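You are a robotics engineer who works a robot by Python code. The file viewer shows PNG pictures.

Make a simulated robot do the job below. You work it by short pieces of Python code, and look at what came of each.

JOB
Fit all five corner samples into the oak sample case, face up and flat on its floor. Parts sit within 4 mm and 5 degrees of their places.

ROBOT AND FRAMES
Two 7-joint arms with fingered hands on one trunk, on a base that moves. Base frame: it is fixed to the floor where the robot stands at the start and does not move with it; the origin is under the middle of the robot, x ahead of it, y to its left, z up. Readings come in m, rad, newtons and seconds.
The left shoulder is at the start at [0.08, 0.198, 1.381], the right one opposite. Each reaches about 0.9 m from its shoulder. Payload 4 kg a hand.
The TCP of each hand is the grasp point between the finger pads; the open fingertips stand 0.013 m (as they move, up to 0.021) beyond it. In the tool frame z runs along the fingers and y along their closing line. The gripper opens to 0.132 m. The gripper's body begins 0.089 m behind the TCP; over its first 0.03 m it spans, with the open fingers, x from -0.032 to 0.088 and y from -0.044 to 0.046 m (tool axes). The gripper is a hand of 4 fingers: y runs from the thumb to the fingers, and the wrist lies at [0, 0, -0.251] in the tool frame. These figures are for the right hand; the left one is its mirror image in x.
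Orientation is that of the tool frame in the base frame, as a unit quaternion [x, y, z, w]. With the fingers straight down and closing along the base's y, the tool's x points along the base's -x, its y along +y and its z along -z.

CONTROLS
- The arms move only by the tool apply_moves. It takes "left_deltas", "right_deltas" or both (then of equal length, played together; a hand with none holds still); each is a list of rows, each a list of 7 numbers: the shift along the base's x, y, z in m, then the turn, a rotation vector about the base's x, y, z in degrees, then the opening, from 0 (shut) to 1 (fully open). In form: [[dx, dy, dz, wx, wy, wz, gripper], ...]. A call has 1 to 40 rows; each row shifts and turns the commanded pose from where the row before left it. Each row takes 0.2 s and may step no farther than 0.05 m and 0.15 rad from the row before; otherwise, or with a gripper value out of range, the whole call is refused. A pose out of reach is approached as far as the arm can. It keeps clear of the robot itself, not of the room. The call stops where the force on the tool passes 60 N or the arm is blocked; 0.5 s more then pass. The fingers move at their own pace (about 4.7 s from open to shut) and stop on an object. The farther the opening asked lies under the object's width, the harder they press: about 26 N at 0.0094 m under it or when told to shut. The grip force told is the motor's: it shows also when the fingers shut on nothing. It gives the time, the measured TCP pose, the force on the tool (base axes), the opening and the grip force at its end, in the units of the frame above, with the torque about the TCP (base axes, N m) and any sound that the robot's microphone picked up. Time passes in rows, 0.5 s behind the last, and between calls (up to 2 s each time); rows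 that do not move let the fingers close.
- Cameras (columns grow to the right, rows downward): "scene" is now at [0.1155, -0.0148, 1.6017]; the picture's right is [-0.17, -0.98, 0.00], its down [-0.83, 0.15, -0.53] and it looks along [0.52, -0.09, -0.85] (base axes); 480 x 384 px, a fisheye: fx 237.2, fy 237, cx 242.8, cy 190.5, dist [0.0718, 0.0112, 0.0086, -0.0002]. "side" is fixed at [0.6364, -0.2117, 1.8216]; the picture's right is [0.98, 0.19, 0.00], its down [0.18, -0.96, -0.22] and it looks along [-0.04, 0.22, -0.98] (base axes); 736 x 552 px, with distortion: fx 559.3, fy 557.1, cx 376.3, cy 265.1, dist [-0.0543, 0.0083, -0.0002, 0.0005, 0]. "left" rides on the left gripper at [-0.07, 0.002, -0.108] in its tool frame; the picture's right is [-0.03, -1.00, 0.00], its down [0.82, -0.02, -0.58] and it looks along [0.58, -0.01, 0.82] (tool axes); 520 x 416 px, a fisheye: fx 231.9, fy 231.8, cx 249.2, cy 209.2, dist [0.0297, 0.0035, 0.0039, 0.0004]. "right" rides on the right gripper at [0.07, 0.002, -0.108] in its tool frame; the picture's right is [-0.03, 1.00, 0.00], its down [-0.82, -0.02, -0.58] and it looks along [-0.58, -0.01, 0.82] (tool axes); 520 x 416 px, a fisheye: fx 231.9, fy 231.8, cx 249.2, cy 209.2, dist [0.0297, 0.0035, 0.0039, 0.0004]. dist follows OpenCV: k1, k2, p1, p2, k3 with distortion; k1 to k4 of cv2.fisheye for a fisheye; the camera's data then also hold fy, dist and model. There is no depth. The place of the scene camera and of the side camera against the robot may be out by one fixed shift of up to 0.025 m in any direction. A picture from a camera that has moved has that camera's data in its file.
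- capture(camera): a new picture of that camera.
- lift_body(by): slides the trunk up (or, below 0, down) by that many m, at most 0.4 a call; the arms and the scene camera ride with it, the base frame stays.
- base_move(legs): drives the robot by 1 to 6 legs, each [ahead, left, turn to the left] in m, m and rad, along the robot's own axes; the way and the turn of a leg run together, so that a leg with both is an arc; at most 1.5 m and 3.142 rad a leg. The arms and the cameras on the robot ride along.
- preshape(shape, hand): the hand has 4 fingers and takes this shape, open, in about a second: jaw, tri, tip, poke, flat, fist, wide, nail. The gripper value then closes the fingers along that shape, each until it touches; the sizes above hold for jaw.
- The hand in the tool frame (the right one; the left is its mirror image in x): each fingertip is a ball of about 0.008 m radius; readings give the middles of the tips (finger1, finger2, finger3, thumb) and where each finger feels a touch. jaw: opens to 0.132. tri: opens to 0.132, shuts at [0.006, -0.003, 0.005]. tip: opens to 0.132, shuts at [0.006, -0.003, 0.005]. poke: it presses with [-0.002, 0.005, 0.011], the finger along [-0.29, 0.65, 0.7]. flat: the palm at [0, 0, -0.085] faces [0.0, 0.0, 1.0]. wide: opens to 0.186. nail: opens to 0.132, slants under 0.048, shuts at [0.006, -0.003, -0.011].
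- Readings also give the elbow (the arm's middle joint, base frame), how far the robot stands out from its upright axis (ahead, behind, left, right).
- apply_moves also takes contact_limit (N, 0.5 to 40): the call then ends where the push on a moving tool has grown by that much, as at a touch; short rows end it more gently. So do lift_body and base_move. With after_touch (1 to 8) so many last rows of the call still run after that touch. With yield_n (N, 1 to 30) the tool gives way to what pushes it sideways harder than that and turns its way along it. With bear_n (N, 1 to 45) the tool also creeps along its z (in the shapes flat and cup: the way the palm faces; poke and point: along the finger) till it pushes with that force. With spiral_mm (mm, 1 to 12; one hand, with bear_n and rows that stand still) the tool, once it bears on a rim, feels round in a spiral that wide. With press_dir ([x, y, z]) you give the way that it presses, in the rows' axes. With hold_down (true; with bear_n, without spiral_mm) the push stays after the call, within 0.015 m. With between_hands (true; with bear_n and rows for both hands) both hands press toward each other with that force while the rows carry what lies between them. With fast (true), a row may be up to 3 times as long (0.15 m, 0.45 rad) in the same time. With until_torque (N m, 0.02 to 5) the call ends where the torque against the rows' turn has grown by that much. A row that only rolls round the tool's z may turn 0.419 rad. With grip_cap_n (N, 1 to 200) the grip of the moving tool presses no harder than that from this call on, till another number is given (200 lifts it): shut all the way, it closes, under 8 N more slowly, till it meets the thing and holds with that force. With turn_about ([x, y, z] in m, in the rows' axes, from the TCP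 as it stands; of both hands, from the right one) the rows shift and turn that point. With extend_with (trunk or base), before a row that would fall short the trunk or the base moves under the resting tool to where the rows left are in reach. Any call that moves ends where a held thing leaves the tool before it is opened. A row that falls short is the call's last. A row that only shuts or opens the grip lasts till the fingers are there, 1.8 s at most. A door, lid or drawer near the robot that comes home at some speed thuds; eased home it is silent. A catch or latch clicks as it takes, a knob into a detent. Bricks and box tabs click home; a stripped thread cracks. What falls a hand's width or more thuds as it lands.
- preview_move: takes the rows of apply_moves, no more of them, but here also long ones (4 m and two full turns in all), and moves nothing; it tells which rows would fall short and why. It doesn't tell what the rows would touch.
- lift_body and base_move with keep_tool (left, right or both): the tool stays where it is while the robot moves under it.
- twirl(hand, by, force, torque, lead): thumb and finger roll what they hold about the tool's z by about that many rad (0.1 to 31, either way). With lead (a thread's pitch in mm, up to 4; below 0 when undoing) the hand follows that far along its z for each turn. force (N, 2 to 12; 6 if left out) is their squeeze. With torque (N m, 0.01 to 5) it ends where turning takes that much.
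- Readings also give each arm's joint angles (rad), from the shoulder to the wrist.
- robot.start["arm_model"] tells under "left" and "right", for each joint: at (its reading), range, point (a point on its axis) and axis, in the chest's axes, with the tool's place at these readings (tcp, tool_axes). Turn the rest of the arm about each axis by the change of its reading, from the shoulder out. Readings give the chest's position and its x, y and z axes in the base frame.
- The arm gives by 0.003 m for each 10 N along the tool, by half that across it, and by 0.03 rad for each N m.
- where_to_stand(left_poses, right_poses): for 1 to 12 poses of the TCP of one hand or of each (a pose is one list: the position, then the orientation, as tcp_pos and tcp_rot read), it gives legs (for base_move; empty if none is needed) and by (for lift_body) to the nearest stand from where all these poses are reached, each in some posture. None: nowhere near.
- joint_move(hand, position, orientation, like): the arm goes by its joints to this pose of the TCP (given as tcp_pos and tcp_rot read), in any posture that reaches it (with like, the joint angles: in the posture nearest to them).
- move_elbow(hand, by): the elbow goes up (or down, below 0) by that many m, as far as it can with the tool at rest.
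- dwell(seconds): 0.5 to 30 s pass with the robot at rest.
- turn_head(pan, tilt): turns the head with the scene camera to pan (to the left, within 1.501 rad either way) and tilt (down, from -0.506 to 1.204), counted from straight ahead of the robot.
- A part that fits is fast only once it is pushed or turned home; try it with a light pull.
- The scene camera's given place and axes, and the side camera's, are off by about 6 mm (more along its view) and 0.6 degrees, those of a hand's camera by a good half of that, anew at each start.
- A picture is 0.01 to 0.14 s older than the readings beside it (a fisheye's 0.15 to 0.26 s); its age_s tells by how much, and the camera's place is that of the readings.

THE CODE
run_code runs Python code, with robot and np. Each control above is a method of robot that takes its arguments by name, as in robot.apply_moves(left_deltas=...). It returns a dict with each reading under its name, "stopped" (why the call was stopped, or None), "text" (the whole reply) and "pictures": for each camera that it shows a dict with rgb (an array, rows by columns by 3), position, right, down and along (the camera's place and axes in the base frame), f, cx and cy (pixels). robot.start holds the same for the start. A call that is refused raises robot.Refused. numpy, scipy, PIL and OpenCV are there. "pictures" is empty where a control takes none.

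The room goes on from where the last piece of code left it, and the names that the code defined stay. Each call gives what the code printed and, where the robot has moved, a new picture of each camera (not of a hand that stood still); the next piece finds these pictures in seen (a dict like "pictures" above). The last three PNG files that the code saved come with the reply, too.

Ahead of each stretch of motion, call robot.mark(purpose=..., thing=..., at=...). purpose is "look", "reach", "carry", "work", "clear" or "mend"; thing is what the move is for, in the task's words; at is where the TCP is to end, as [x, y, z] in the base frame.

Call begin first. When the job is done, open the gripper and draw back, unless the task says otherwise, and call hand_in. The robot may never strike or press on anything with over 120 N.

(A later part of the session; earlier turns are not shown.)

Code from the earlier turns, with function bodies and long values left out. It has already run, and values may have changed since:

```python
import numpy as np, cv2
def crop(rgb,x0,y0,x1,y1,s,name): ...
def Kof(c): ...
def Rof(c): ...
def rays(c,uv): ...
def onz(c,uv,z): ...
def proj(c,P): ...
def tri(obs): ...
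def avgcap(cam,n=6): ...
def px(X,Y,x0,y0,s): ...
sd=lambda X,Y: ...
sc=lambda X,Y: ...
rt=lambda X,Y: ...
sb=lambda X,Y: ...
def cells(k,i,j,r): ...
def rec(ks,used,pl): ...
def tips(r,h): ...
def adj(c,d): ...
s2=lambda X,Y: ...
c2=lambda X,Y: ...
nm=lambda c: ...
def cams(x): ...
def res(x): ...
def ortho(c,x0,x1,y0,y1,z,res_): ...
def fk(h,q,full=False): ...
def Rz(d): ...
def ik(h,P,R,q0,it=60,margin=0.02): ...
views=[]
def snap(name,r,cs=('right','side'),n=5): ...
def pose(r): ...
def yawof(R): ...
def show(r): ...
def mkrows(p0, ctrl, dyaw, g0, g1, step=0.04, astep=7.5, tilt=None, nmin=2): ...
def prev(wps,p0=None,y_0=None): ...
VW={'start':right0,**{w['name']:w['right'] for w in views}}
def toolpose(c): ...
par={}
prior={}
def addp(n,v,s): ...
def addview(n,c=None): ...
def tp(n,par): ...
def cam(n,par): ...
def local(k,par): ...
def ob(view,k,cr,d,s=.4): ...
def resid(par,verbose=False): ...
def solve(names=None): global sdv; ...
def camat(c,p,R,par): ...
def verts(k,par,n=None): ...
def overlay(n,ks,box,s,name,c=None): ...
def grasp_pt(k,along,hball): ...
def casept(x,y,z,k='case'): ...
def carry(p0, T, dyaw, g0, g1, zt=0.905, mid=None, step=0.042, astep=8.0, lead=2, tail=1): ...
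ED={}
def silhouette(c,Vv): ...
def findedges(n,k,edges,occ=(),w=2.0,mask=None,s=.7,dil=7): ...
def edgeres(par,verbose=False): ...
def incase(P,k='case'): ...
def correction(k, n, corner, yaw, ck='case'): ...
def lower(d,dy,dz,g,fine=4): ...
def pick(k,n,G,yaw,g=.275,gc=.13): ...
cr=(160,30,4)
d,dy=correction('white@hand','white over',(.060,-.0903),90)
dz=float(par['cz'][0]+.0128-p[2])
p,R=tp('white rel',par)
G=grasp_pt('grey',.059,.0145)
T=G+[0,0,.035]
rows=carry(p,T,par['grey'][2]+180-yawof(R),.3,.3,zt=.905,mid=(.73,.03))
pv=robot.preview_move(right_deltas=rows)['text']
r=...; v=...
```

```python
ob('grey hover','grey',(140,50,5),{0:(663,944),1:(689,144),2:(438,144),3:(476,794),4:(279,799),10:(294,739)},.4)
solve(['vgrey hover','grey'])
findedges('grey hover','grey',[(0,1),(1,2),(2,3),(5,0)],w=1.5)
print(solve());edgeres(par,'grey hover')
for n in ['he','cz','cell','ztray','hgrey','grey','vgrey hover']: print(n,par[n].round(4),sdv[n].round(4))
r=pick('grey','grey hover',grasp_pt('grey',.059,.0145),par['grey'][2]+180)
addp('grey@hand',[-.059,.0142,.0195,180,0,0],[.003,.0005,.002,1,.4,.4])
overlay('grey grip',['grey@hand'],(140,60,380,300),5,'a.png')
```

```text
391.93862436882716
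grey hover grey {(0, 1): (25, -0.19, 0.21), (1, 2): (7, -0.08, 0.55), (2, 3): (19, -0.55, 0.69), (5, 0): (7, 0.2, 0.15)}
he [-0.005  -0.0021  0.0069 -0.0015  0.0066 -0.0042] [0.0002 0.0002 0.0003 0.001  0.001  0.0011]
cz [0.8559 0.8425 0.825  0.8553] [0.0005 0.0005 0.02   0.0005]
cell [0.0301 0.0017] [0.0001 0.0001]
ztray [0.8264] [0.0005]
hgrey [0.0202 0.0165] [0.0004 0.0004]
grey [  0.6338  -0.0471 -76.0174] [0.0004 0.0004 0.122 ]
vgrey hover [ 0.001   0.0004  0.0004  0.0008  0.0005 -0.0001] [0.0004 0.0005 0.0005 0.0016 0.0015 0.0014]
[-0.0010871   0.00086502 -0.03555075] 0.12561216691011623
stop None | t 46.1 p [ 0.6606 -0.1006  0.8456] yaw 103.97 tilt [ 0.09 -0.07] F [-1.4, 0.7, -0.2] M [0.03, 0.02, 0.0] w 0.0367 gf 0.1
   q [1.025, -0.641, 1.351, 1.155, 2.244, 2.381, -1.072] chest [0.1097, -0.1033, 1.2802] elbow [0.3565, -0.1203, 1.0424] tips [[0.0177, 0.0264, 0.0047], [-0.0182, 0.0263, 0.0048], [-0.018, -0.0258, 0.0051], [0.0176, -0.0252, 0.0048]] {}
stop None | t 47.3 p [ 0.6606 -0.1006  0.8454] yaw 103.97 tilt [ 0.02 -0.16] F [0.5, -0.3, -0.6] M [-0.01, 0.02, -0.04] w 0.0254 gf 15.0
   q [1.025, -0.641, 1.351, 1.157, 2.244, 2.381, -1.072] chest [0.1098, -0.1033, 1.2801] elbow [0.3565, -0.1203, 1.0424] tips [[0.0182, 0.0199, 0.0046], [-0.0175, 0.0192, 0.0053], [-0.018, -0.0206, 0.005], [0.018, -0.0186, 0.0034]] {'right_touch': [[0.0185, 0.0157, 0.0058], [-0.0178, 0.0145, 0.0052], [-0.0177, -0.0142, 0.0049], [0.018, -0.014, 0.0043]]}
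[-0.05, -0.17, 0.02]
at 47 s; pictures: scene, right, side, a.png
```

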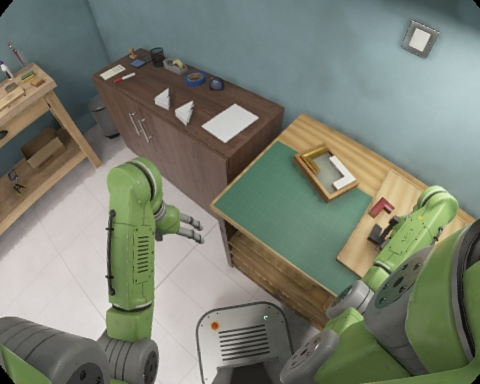

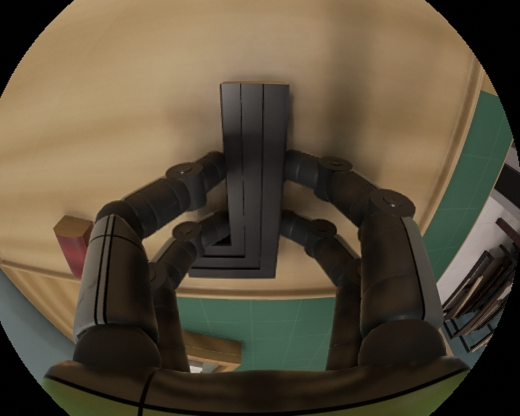

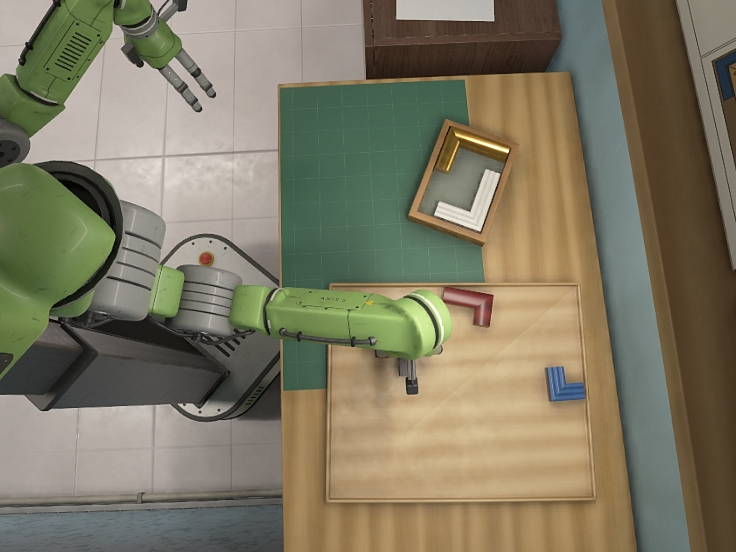

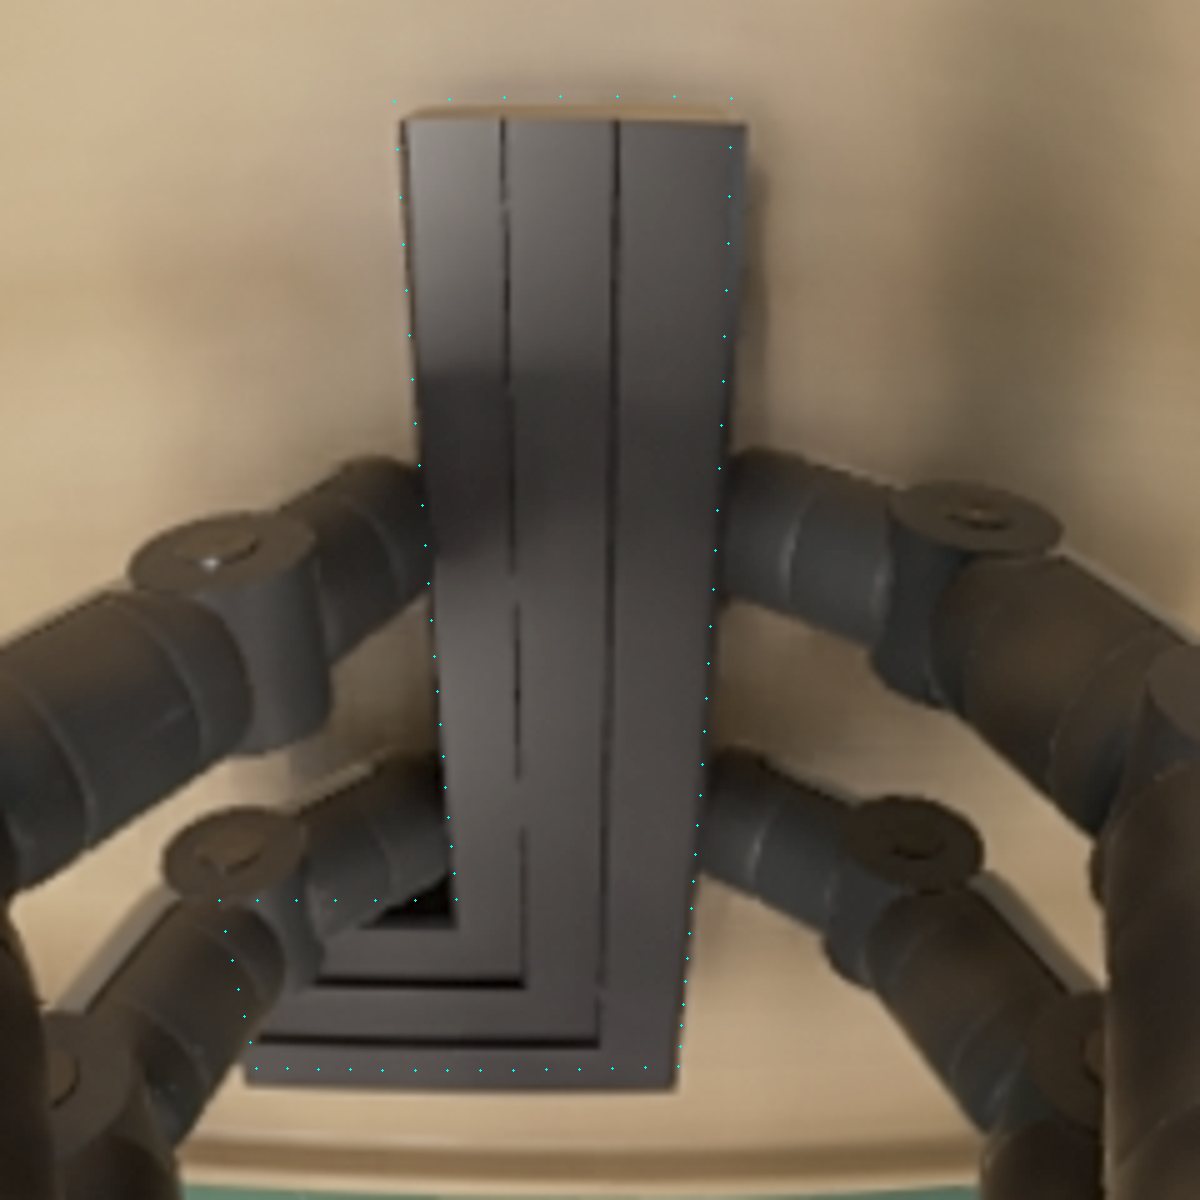

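```python
ob('grey grip','grey@hand',(140,60,5),{0:(677,1092),1:(749,124),2:(401,120),3:(456,928),5:(243,1086)},.4)
solve(['grey@hand']);print(par['grey@hand'],sdv['grey@hand'])
p,R=tp('grey grip',par);d,dy=correction('grey@hand','grey grip',(.0002,.0594),-90);T=np.r_[p[:2]+d,.892];print(T,dy)
rows=carry(p,T,dy,.13,.13,mid=(.71,.04),zt=.908)
pv=robot.preview_move(right_deltas=rows)['text'];print(len(rows),pv)
if pv.startswith('every'):
    robot.mark(purpose="carry",thing="grey corner sample",at=[T[0],T[1],.876])
    r=robot.apply_moves(right_deltas=rows);show(r)
    v=snap('grey over',r);addview('grey over',v['right'])
    overlay('grey over',['case','grey@hand','white@in','gold@in'],(135,0,415,310),4,'a.png')
```

```text
[ -0.06071845   0.01371043   0.01641449 179.29009178   0.27546821   0.23821618] [0.00018333 0.00023083 0.00029846 0.11366665 0.2942444  0.33524538]
[0.72679448 0.21484844 0.892     ] -22.955496921581982
14 every row is in reach
right fingertips at the last pose, as now bent (base frame): [[0.705, 0.202, 0.887], [0.712, 0.237, 0.887], [0.75, 0.231, 0.887], [0.744, 0.196, 0.888]]
stop None | t 50.6 p [0.7269 0.2176 0.8912] yaw 81.40 tilt [-0.09 -0.07] F [1.0, 0.8, -0.2] M [-0.01, 0.0, -0.01] w 0.0255 gf 15.7
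   q [0.391, 0.368, 0.749, 0.77, 2.218, 2.417, -0.072] chest [0.1113, -0.1028, 1.281] elbow [0.4968, 0.0245, 1.0823] tips [[0.0182, 0.0199, 0.0046], [-0.0175, 0.0192, 0.0053], [-0.018, -0.0206, 0.005], [0.018, -0.0186, 0.0034]] {'right_touch': [[0.0183, 0.016, 0.0043], [-0.0178, 0.0136, 0.0045], [-0.0177, -0.0141, 0.0054], [0.0179, -0.014, 0.0041]]}
at 51 s; pictures: scene, right, side, a.png
```

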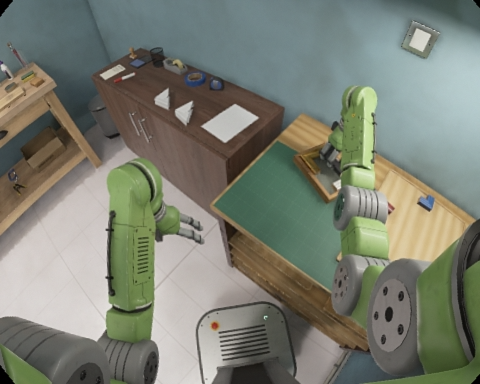

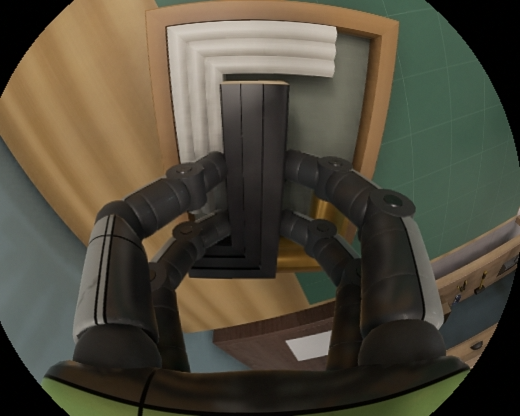

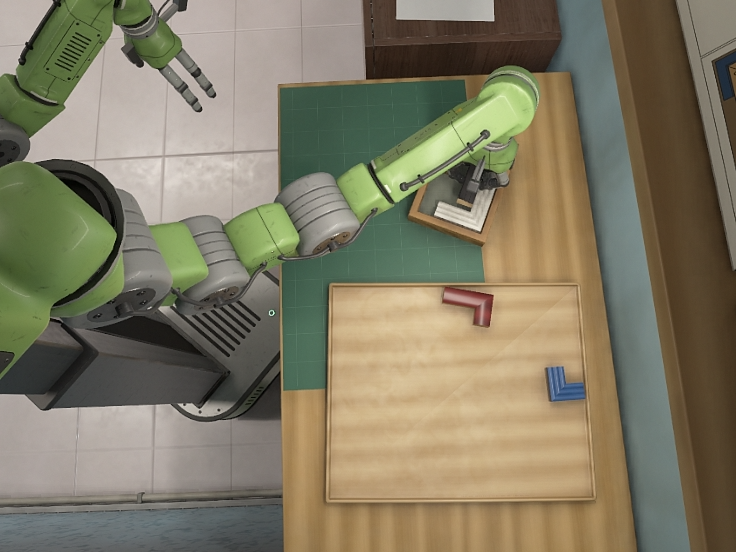

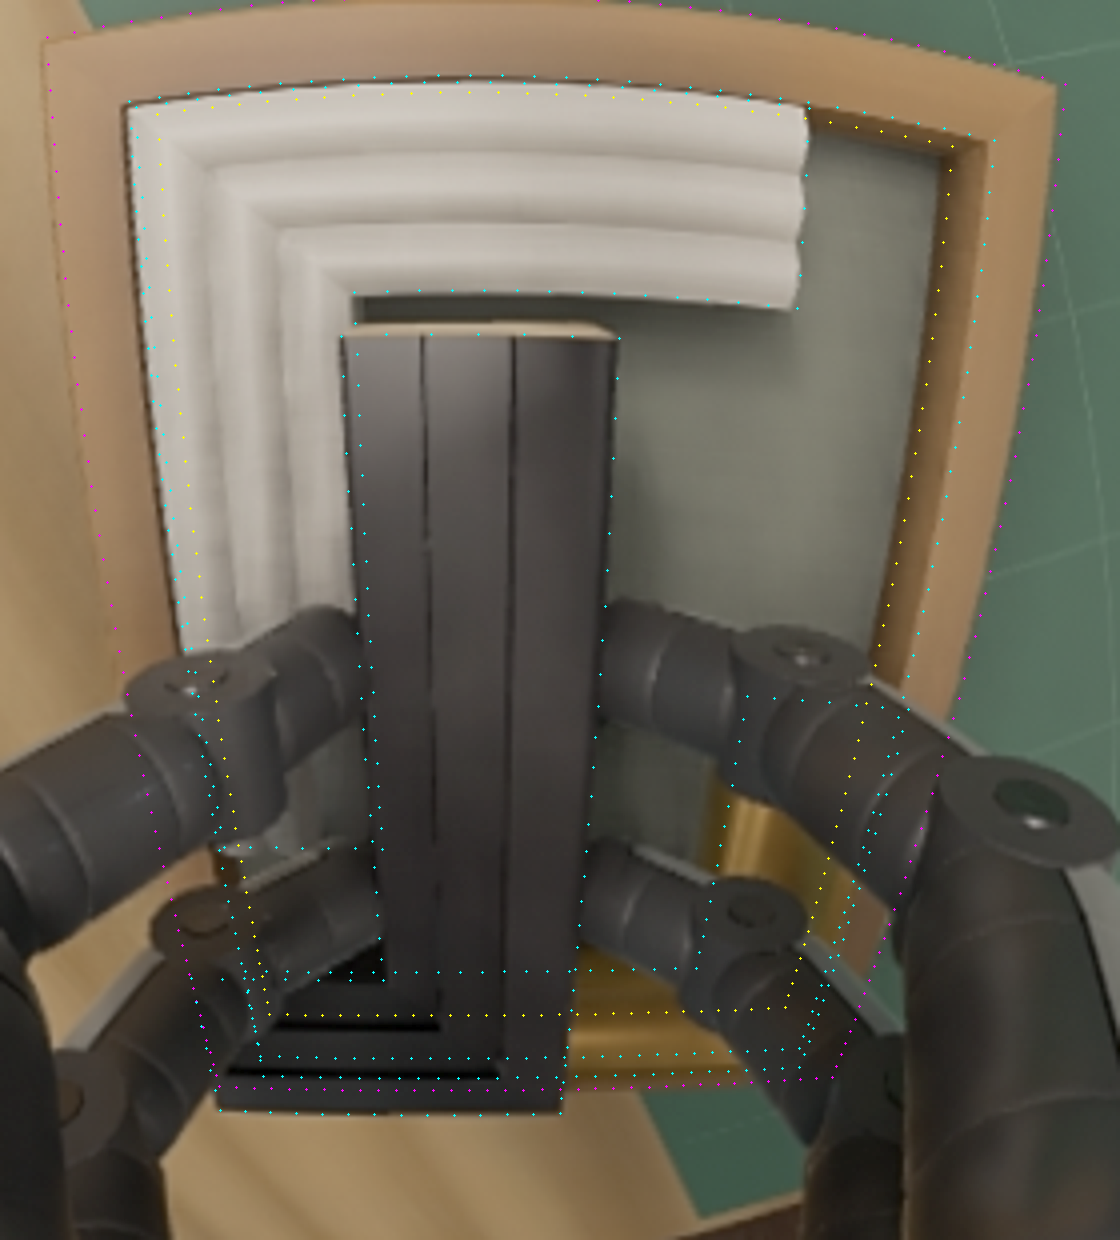

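```python
cr=(135,0,4)
ob('grey over','grey@hand',cr,{0:(563,1114),1:(619,338),2:(341,335),3:(385,981),5:(216,1109)},.5)
ob('grey over','case',cr,{1:(121,104),5:(41,45),0:(986,142),4:(1058,87),8:(941,157)},.6)
ob('grey over','white@in',cr,{0:(128,108),3:(352,296),4:(791,310),5:(803,105)},.6)
solve(['grey@hand','vgrey over','white@in'])
findedges('grey over','grey@hand',[(0,1),(2,3),(5,0),(1,2)],w=1.5);findedges('grey grip','grey@hand',[(0,1),(2,3),(5,0),(1,2)],w=1.5)
findedges('grey over','case',[(0,1),(3,0),(4,5),(5,6),(7,4),(11,8),(8,9),(6,7)],occ=['grey@hand','gold@in','white@in'])
findedges('grey over','white@in',[(0,1),(3,4),(5,0)],occ=['grey@hand'],w=1.5)
findedges('white rel','gold@in',[(8,9)],occ=['white@in'],w=3)
print(solve());edgeres(par,'grey over');edgeres(par,'white rel')
for n in ['he','fs','case','cdim','cz','cell','ztray','hwhite','hgrey','hgold','grey@hand','vgrey over']: print(n,par[n].round(4),sdv[n].round(4))
for k in('grey@hand','white@in','gold@in'): print(k,(incase(verts(k,par,'grey over'))[6:]*1000).round(1).tolist())
overlay('grey over',['case','grey@hand','white@in','gold@in'],(135,0,415,310),4,'a.png')
overlay('grey grip',['case','red'],(30,190,260,380),5,'b.png')
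```

```text
475.77054739405276
grey over grey@hand {(0, 1): (16, -0.03, 0.14), (1, 2): (11, 0.02, 0.12), (2, 3): (10, -0.32, 0.46), (5, 0): (13, -0.1, 0.14)}
grey over case {(0, 1): (8, -0.04, 0.07), (3, 0): (18, -0.47, 0.11), (4, 5): (18, -0.01, 0.29), (5, 6): (18, 0.38, 0.69), (6, 7): (3, -0.58, 0.06), (7, 4): (25, 0.04, 0.38), (8, 9): (4, -0.45, 0.28), (11, 8): (17, 0.92, 0.07)}
grey over white@in {(0, 1): (19, -0.01, 0.11), (3, 4): (18, -0.28, 0.13), (5, 0): (27, -0.23, 0.12)}
white rel case {(0, 1): (8, -0.22, 0.07), (3, 0): (12, -0.09, 0.13), (4, 5): (42, -0.05, 0.36), (5, 6): (26, -0.43, 0.58), (7, 4): (15, 0.11, 0.1)}
white rel gold@in {(8, 9): (10, -0.37, 0.15)}
he [-0.0051 -0.002   0.0069 -0.0008  0.0076 -0.0042] [0.0002 0.0002 0.0003 0.001  0.0009 0.0011]
fs [-0.0024] [0.0012]
case [ 0.7125  0.2182 -9.6581] [0.0003 0.0004 0.0691]
cdim [0.1234 0.1837 0.012 ] [0.0003 0.0004 0.    ]
cz [0.8562 0.8426 0.825  0.8556] [0.0005 0.0005 0.02   0.0005]
cell [0.0301 0.0016] [0.0001 0.0001]
ztray [0.8261] [0.0005]
hwhite [0.0205 0.0211] [0.0004 0.0004]
hgrey [0.0202 0.0166] [0.0004 0.0003]
hgold [0.022  0.0186] [0.0004 0.0004]
grey@hand [ -0.0607   0.014    0.0165 179.4054   0.441    0.3686] [0.0003 0.0002 0.0005 0.0862 0.2015 0.255 ]
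vgrey over [-0.0011 -0.0004  0.0001 -0.0006  0.0013 -0.0013] [0.0003 0.0003 0.0003 0.0013 0.0016 0.0011]
grey@hand [[-1.3, 60.9, 33.0], [-0.7, -57.9, 34.1], [27.8, -57.7, 33.9], [27.3, 32.6, 33.1], [57.4, 32.8, 32.9], [57.3, 61.3, 32.6]]
white@in [[58.7, -89.9, 0.0], [58.7, 28.9, 0.0], [30.2, 28.9, 0.0], [30.2, -61.4, 0.0], [-30.0, -61.4, 0.0], [-30.0, -89.9, 0.0]]
gold@in [[-58.8, 91.0, 0.0], [60.1, 91.3, 0.0], [60.1, 62.8, 0.0], [-30.2, 62.5, 0.0], [-30.0, 2.3, 0.0], [-58.5, 2.2, 0.0]]
at 51 s; pictures: a.png, b.png
```

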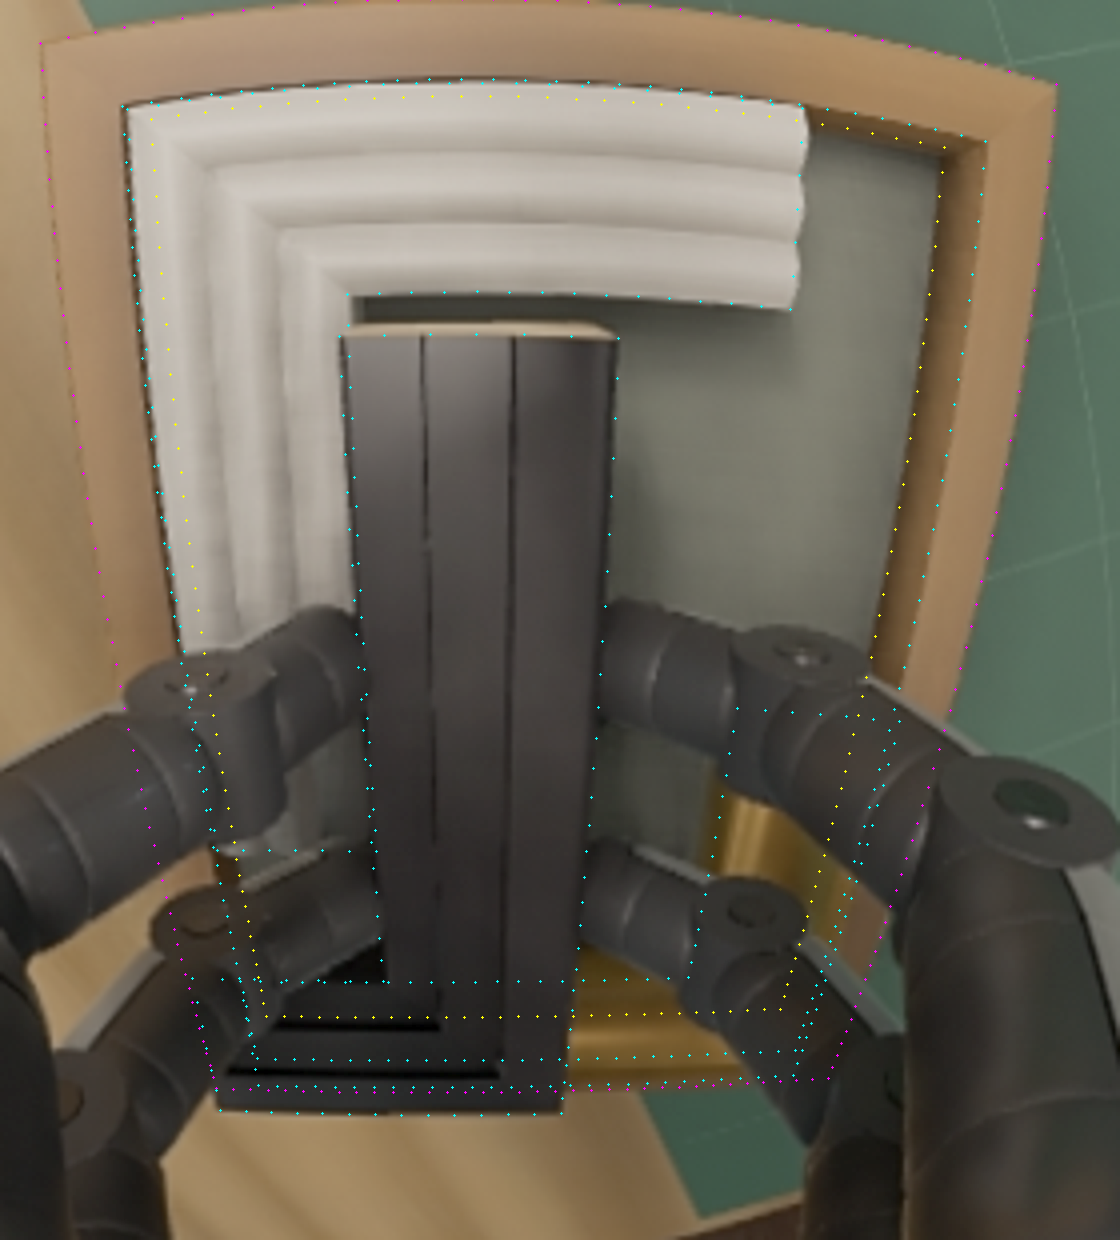

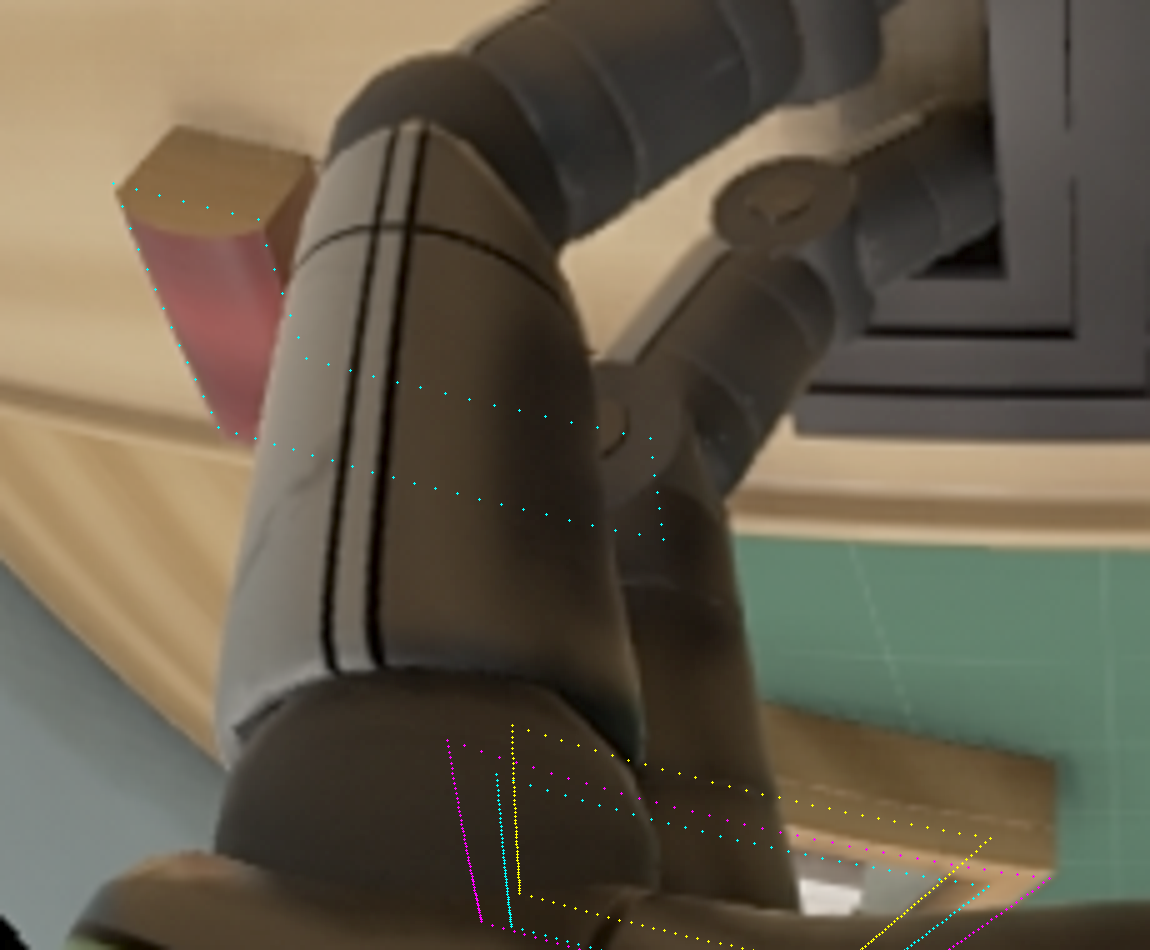

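```python
d,dy=correction('grey@hand','grey over',(.0003,.0595),-90);p,R=tp('grey over',par);dz=float(par['cz'][1]+.021+.0125-p[2]);print(d,dy,dz)
r=robot.apply_moves(right_deltas=lower(d,dy,dz,.13,fine=3),contact_limit=3);show(r)
def fitdown(n,k,placed,ce,pe):
    v=snap(n,r);addview(n,v['right'])
    for w_ in(3.5,1.5):
        findedges(n,'case',ce,occ=[k]+placed,w=w_)
        for q,e in pe.items(): findedges(n,q,e,occ=[k],w=w_)
        solve(['v'+n])
    edgeres(par,n);print(tp(n,par)[0],(incase(verts(k,par,n))[6:]*1000).round(1).tolist())
fitdown('grey down','grey@hand',['white@in','gold@in'],[(0,1),(3,0),(4,5),(5,6),(7,4)],{'white@in':[(0,1),(5,0),(3,4)]})
overlay('grey down',['case','grey@hand','white@in'],(120,0,430,330),4,'a.png')
```

```text
[ 0.00102739 -0.00172981] -0.3238004750742789 -0.016134529891517202
stop stopped in row 10 (right hand): the force on the tool changed by as much as was asked; the commanded pose now lies on the row's line, as far along as the tool got | t 53.6 p [0.7289 0.2151 0.8778] yaw 80.92 tilt [-0.17 -0.15] F [1.1, -0.1, 0.1] M [-0.01, -0.01, 0.01] w 0.0261 gf 14.8
   q [0.398, 0.372, 0.707, 0.785, 2.25, 2.374, -0.037] chest [0.1112, -0.1028, 1.2809] elbow [0.493, 0.0194, 1.0745] tips [[0.0182, 0.0199, 0.0046], [-0.0184, 0.0196, 0.0053], [-0.0183, -0.0188, 0.0047], [0.018, -0.0186, 0.0034]] {'right_touch': [[0.0187, 0.0153, 0.0051], [-0.0179, 0.0148, 0.0046], [-0.0184, -0.0145, 0.0052], [0.018, -0.0132, 0.0037]]}
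grey down case {(0, 1): (9, -0.56, 0.07), (3, 0): (18, -0.3, 0.12), (4, 5): (15, -0.26, 0.45), (5, 6): (12, 0.91, 0.23), (7, 4): (22, 0.29, 0.14)}
grey down white@in {(0, 1): (19, -0.51, 0.15), (3, 4): (10, -0.43, 0.11), (5, 0): (31, 0.11, 0.16)}
[0.72833426 0.21383556 0.87665455] [[1.8, 58.9, 17.3], [1.6, -59.9, 18.5], [30.1, -60.0, 18.4], [30.3, 30.4, 17.5], [60.4, 30.3, 17.3], [60.4, 58.8, 17.0]]
at 54 s; pictures: scene, right, side, a.png
```

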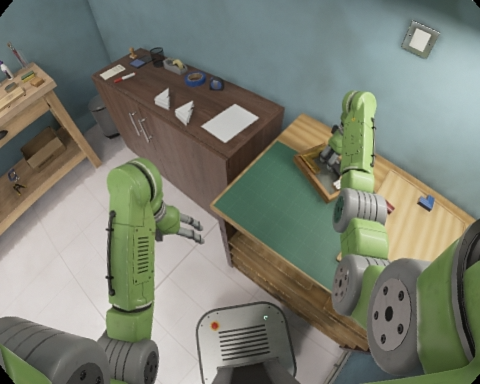

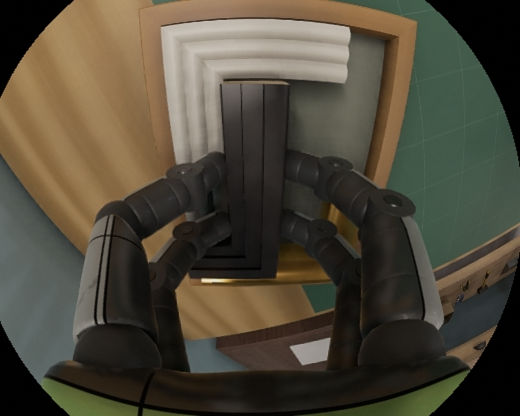

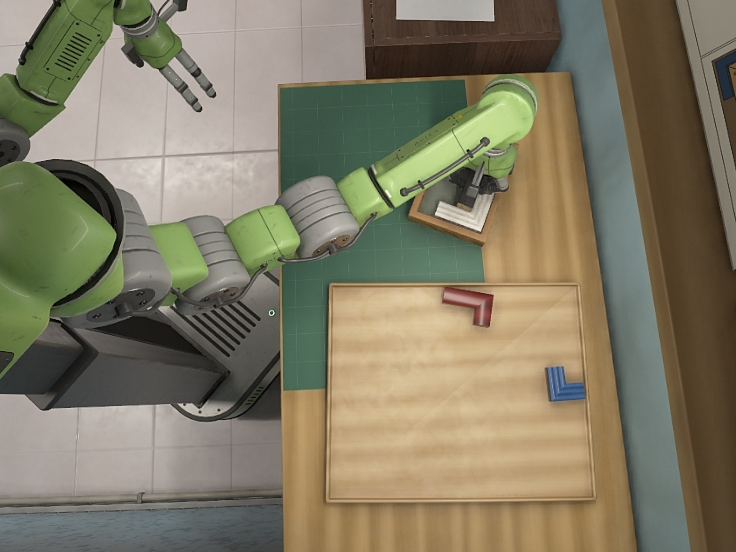

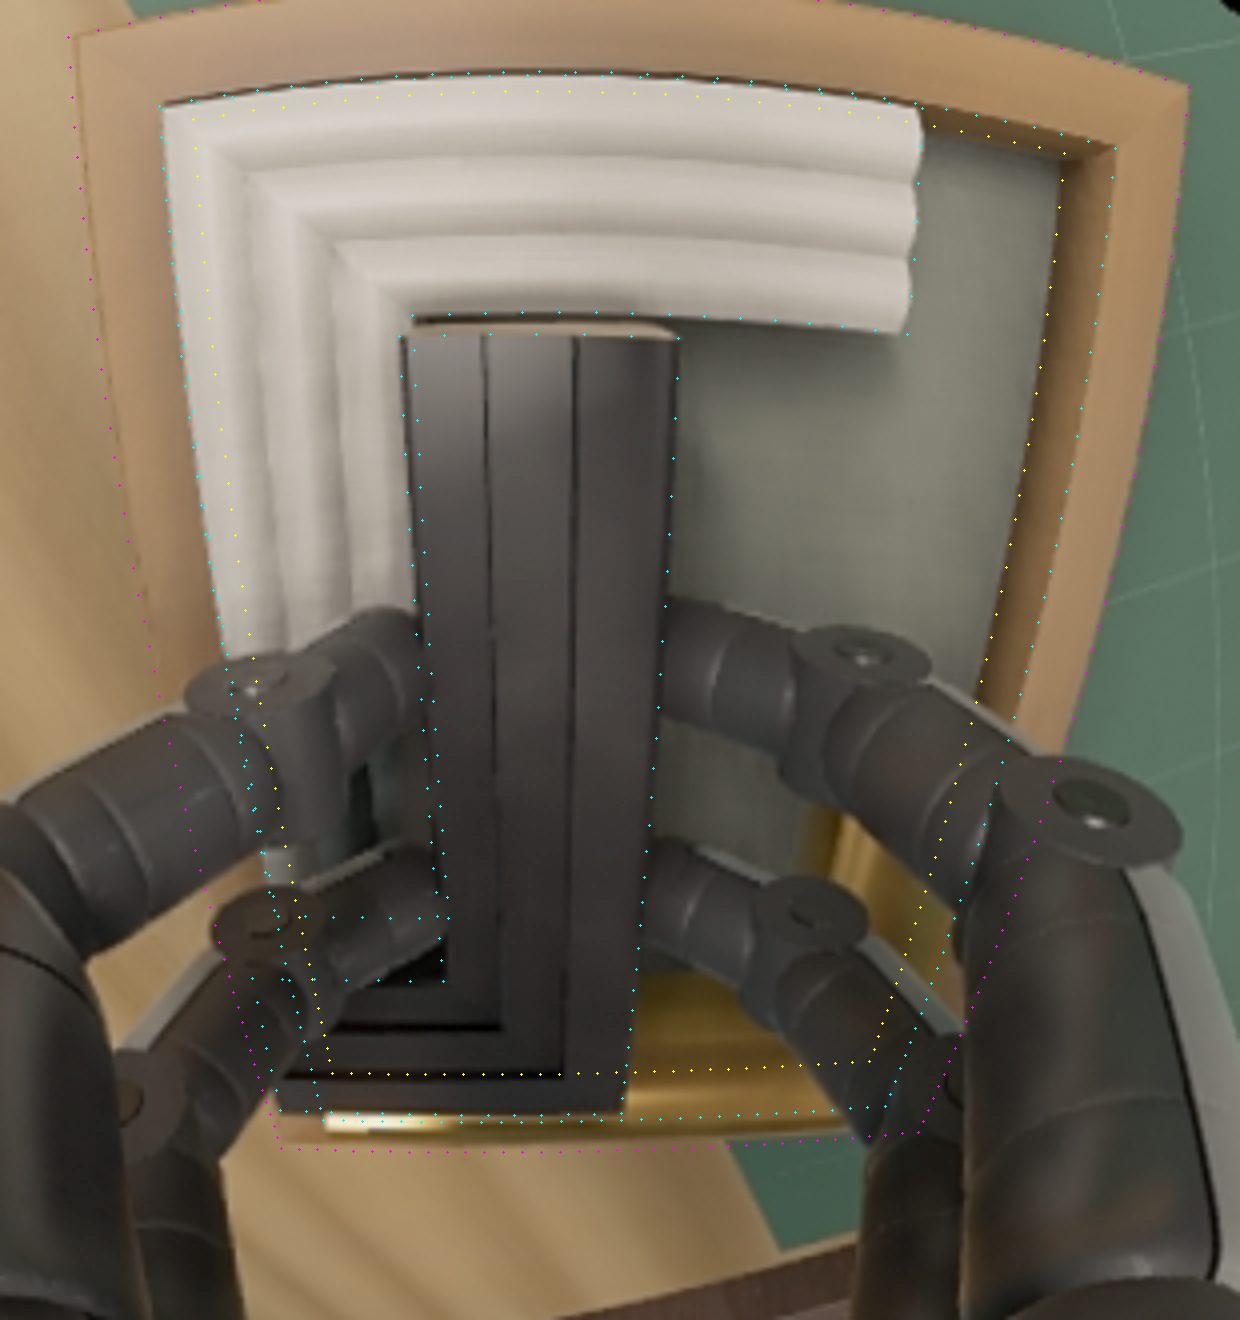

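```python
cr=(120,0,4)
ob('grey down','case',cr,{5:(76,38),4:(1189,88),0:(1117,147),6:(281,1142)},.3)
ob('grey down','white@in',cr,{0:(163,108),3:(413,316),4:(899,334),5:(914,108)},.4)
ED.pop(('grey down','case'));ED.pop(('grey down','white@in'));solve(['vgrey down'])
findedges('grey down','case',[(0,1),(3,0),(4,5),(6,7),(7,4)],occ=['grey@hand','white@in'],w=1.5);findedges('grey down','white@in',[(0,1),(5,0),(3,4)],occ=['grey@hand'],w=1.5)
solve(['vgrey down']);edgeres(par,'grey down');print(tp('grey down',par)[0],par['vgrey down'],(incase(verts('grey@hand',par,'grey down'))[6:]*1000).round(1).tolist())
overlay('grey down',['case','grey@hand','white@in'],(120,0,430,330),4,'a.png')
crop(views[-1]['side']['rgb'],420,130,530,240,9,'b.png')
```

```text
grey down case {(0, 1): (8, -0.45, 0.06), (3, 0): (19, -0.62, 0.08), (4, 5): (15, -0.06, 0.37), (6, 7): (17, 0.35, 0.35), (7, 4): (22, 0.15, 0.12)}
grey down white@in {(0, 1): (19, -0.4, 0.21), (3, 4): (10, -0.41, 0.12), (5, 0): (31, 0.05, 0.18)}
[0.7279357  0.21381884 0.87735796] [-0.00038621 -0.00035346  0.0004249   0.00549573 -0.00916356  0.00049924] [[1.5, 58.9, 18.3], [1.4, -59.9, 18.8], [29.9, -60.0, 18.8], [30.0, 30.4, 18.5], [60.1, 30.4, 18.5], [60.1, 58.9, 18.4]]
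at 54 s; pictures: a.png, b.png
```

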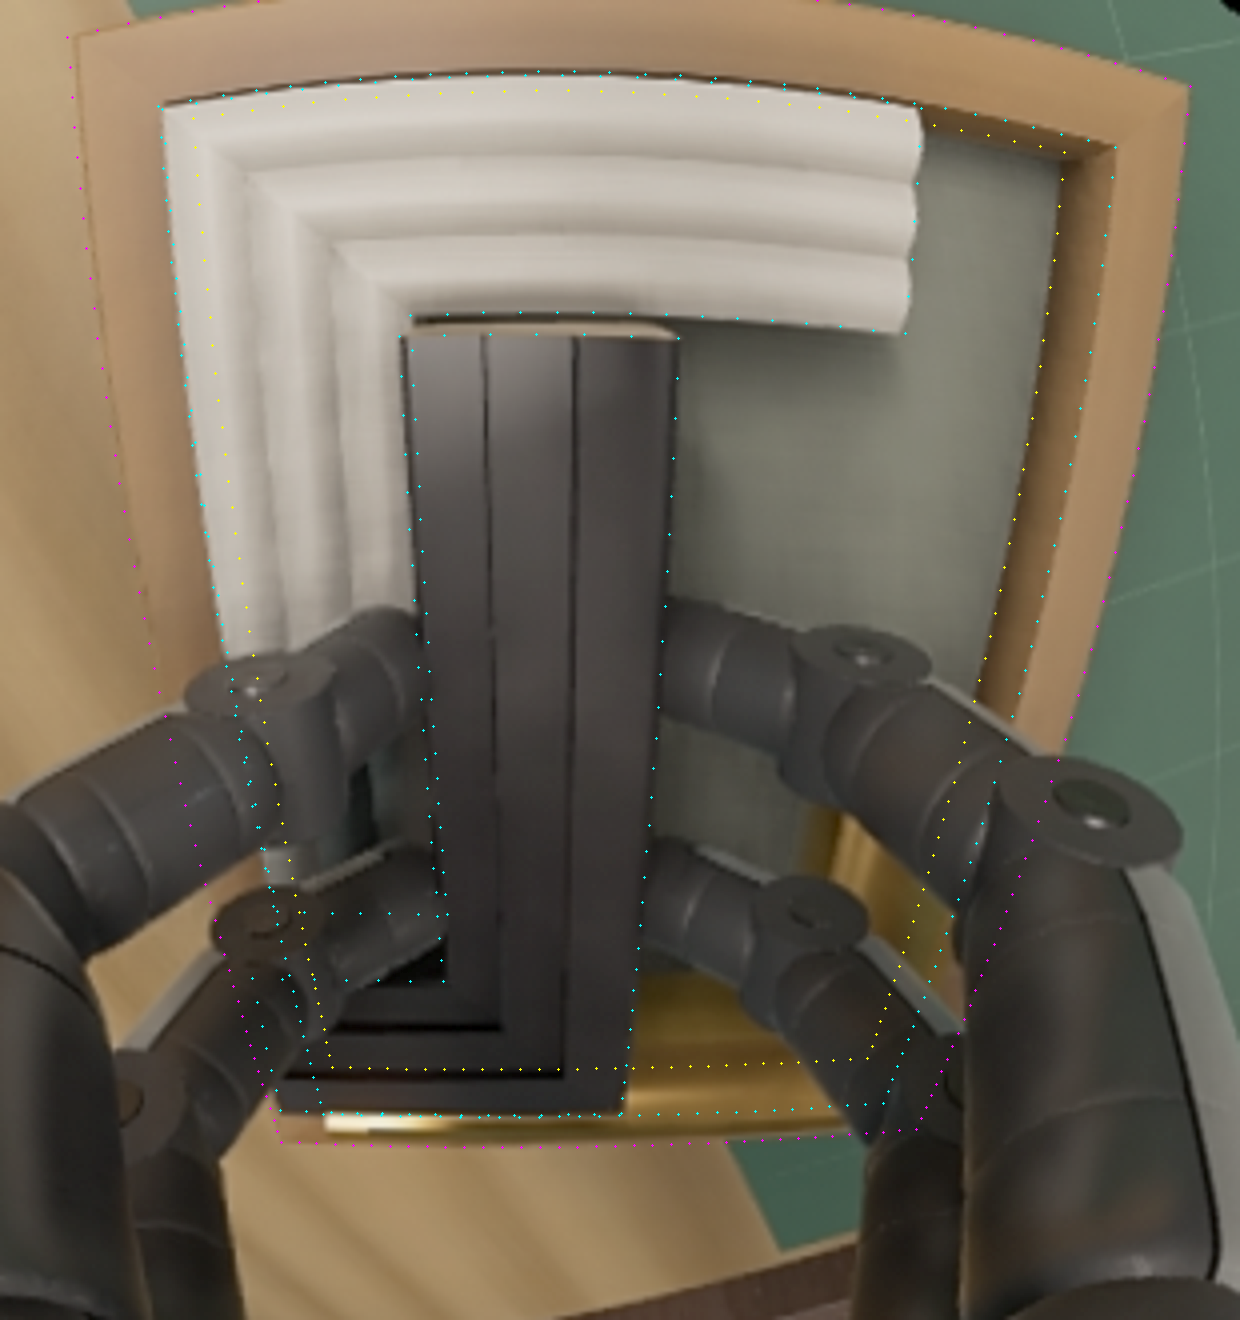

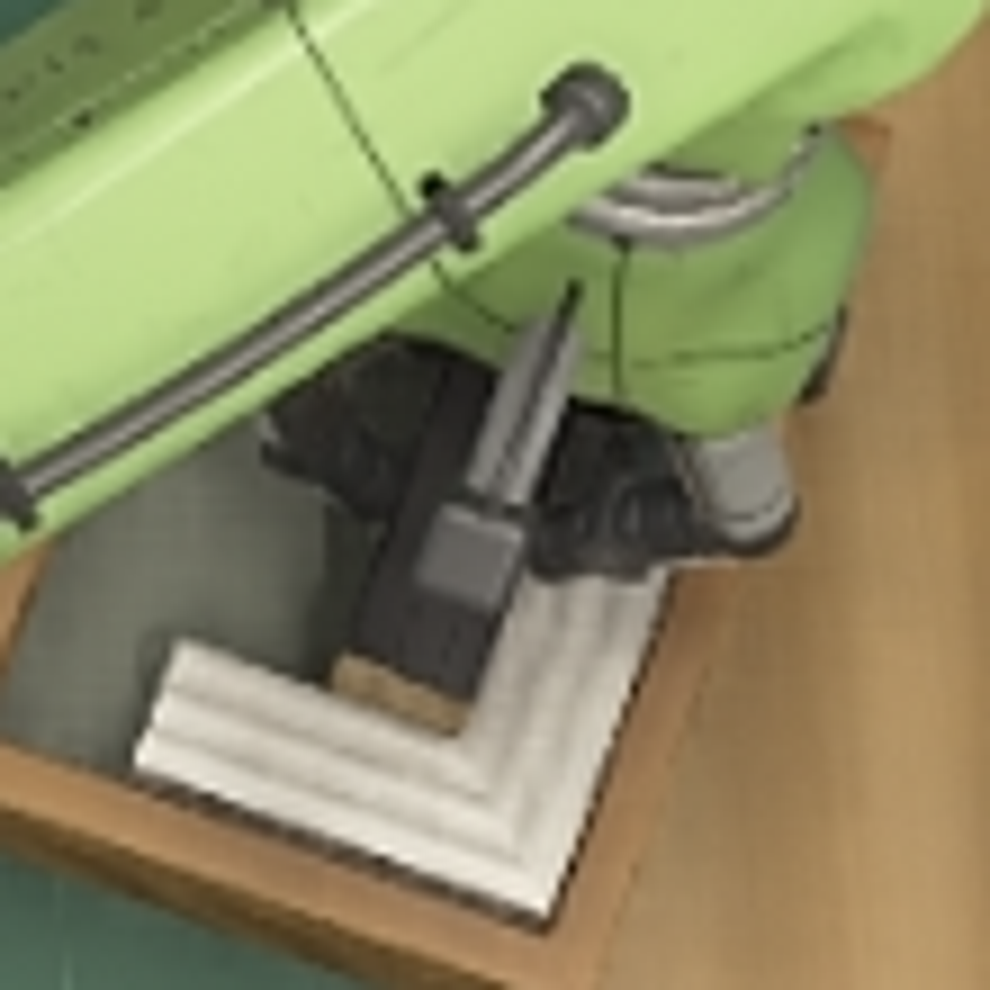

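```python
d=Rz(par['case'][2])@[-.0012,.0004,0]
r=robot.apply_moves(right_deltas=[[float(d[0]),float(d[1]),0,0,0,0,.13]],contact_limit=4);show(r)
def addview(n,c=None):
    if c is not None: VW[n]=c
    addp('v'+n,np.zeros(6),[.001]*3+[.003]*3)
for n in VW: prior['v'+n][1][:]=[.001]*3+[.003]*3
fitdown('grey down2','grey@hand',['white@in'],[(3,0),(4,5),(6,7),(7,4)],{'white@in':[(0,1),(5,0),(3,4)]})
overlay('grey down2',['case','grey@hand','white@in'],(120,0,430,330),4,'a.png')
```

```text
stop None | t 54.1 p [0.727  0.2156 0.878 ] yaw 80.92 tilt [-0.17 -0.15] F [0.3, 0.1, 0.6] M [-0.04, -0.01, 0.01] w 0.0261 gf 15.1
   q [0.394, 0.365, 0.712, 0.789, 2.246, 2.377, -0.037] chest [0.1113, -0.1028, 1.281] elbow [0.492, 0.0205, 1.0761] tips [[0.0182, 0.0199, 0.0046], [-0.0184, 0.0196, 0.0053], [-0.0183, -0.0188, 0.0047], [0.018, -0.0186, 0.0034]] {'right_touch': [[0.0184, 0.0155, 0.0049], [-0.0176, 0.0144, 0.0049], [-0.0181, -0.0135, 0.0051], [0.0191, -0.0138, 0.0034]]}
grey down2 case {(3, 0): (18, -0.47, 0.25), (4, 5): (14, 0.14, 0.47), (6, 7): (23, 0.29, 0.35), (7, 4): (22, 0.13, 0.36)}
grey down2 white@in {(0, 1): (19, -0.2, 0.39), (3, 4): (12, -0.04, 0.11), (5, 0): (31, -0.06, 0.18)}
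[0.72782699 0.21387179 0.87727631] [[1.3, 59.2, 19.0], [1.0, -59.7, 18.2], [29.5, -59.8, 18.0], [29.7, 30.6, 18.6], [59.9, 30.5, 18.3], [59.9, 59.0, 18.5]]
at 54 s; pictures: scene, side, a.png
```

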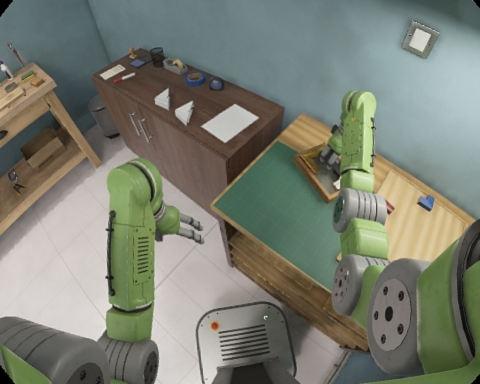

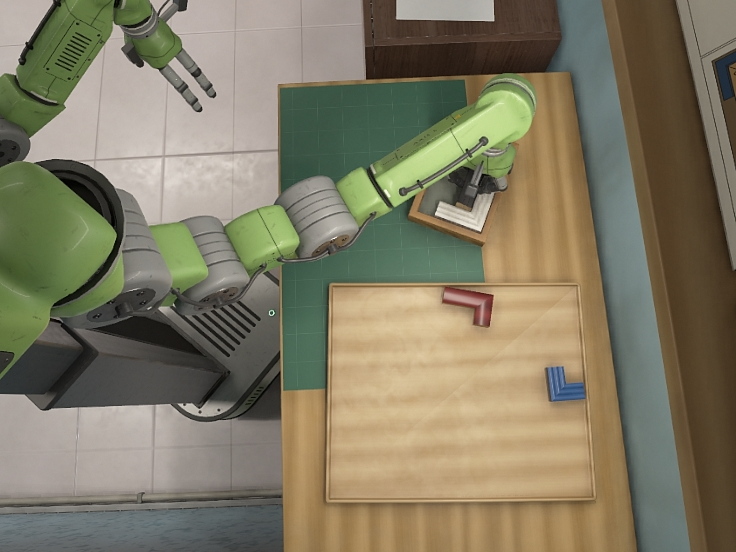

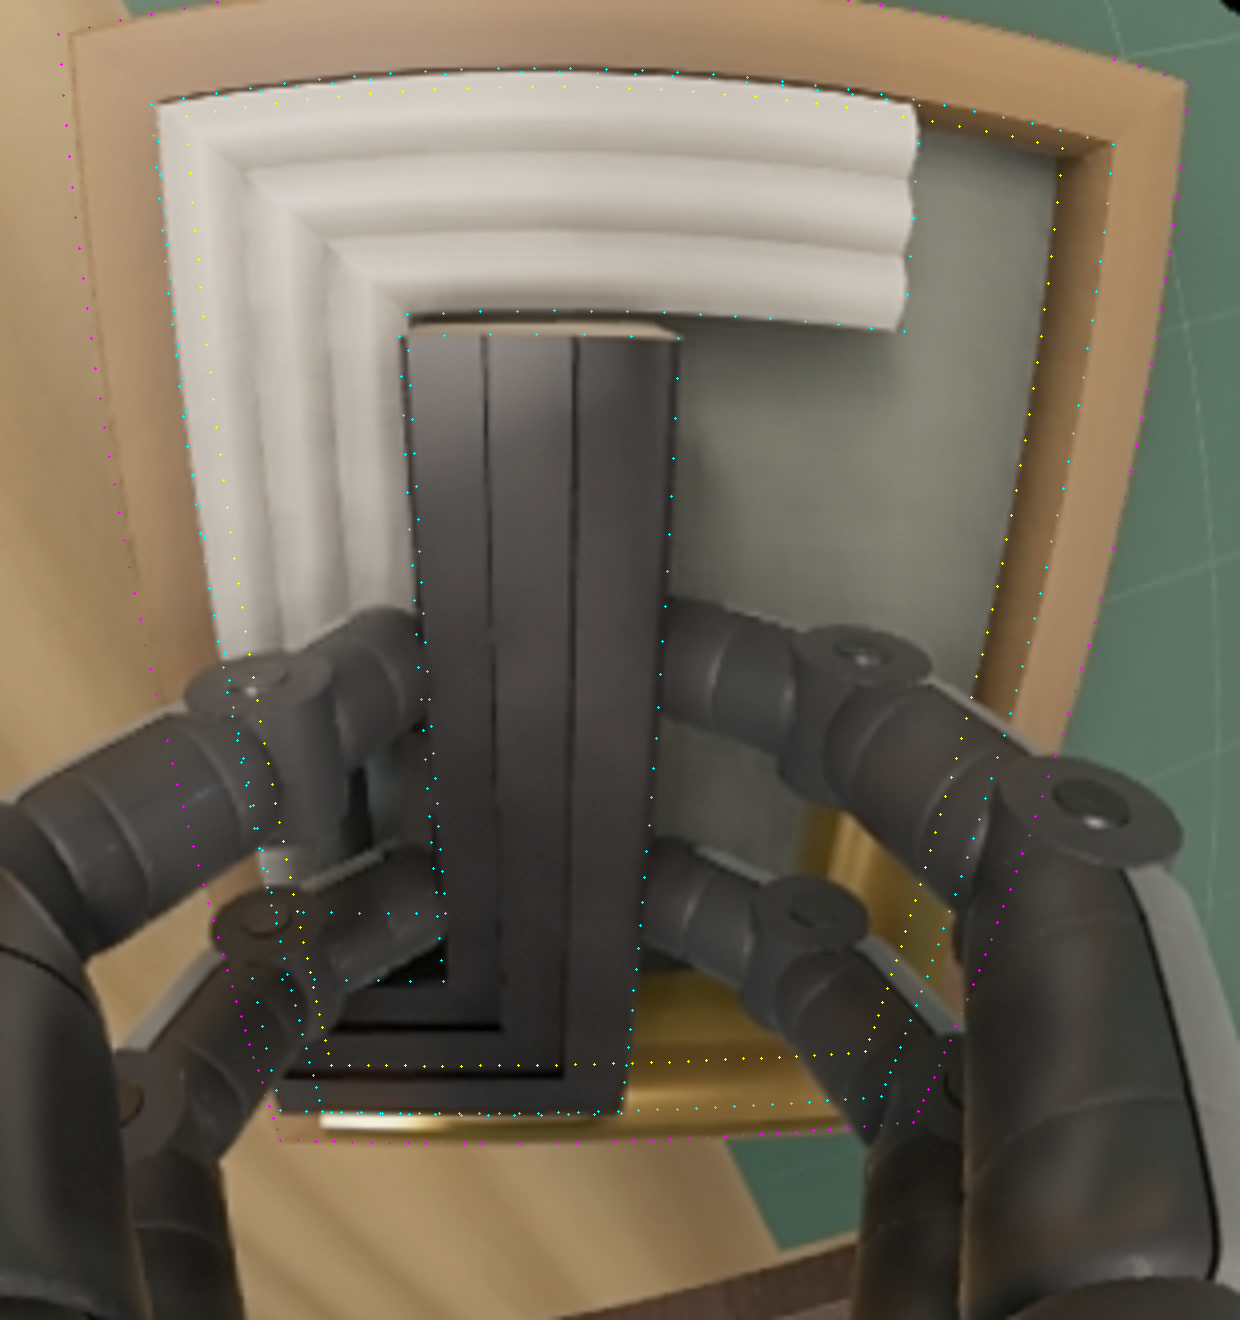

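```python
p,R=pose(r)
robot.mark(purpose="clear",thing="grey corner sample",at=p.tolist())
r=robot.apply_moves(right_deltas=[[0,0,0,0,0,0,.28]]);show(r)
v=snap('grey rel',r);addview('grey rel',v['right'])
addp('grey@in',[*casept(.001,.059,0)[:2],par['case'][2]-90],[.003,.003,2])
for w_ in(3,1.5):
    findedges('grey rel','case',[(3,0),(4,5),(7,4)],occ=['white@in'],w=w_);findedges('grey rel','white@in',[(0,1),(5,0),(3,4)],occ=['grey@in'],w=w_);solve(['vgrey rel'])
overlay('grey rel',['case','grey@in','white@in'],(120,0,430,330),4,'a.png')
```

```text
stop None | t 55.5 p [0.7269 0.2157 0.8783] yaw 80.92 tilt [-0.17 -0.15] F [0.4, 0.7, 0.3] M [0.01, -0.01, -0.01] w 0.0367 gf 0.1
   q [0.394, 0.365, 0.712, 0.789, 2.248, 2.377, -0.037] chest [0.1111, -0.1028, 1.281] elbow [0.492, 0.0205, 1.0761] tips [[0.0176, 0.0254, 0.0058], [-0.018, 0.0251, 0.0049], [-0.0183, -0.026, 0.0033], [0.018, -0.0249, 0.0041]] {'right_touch': [None, None, [-0.0197, -0.0253, 0.0126], None]}
at 56 s; pictures: scene, right, side, a.png
```

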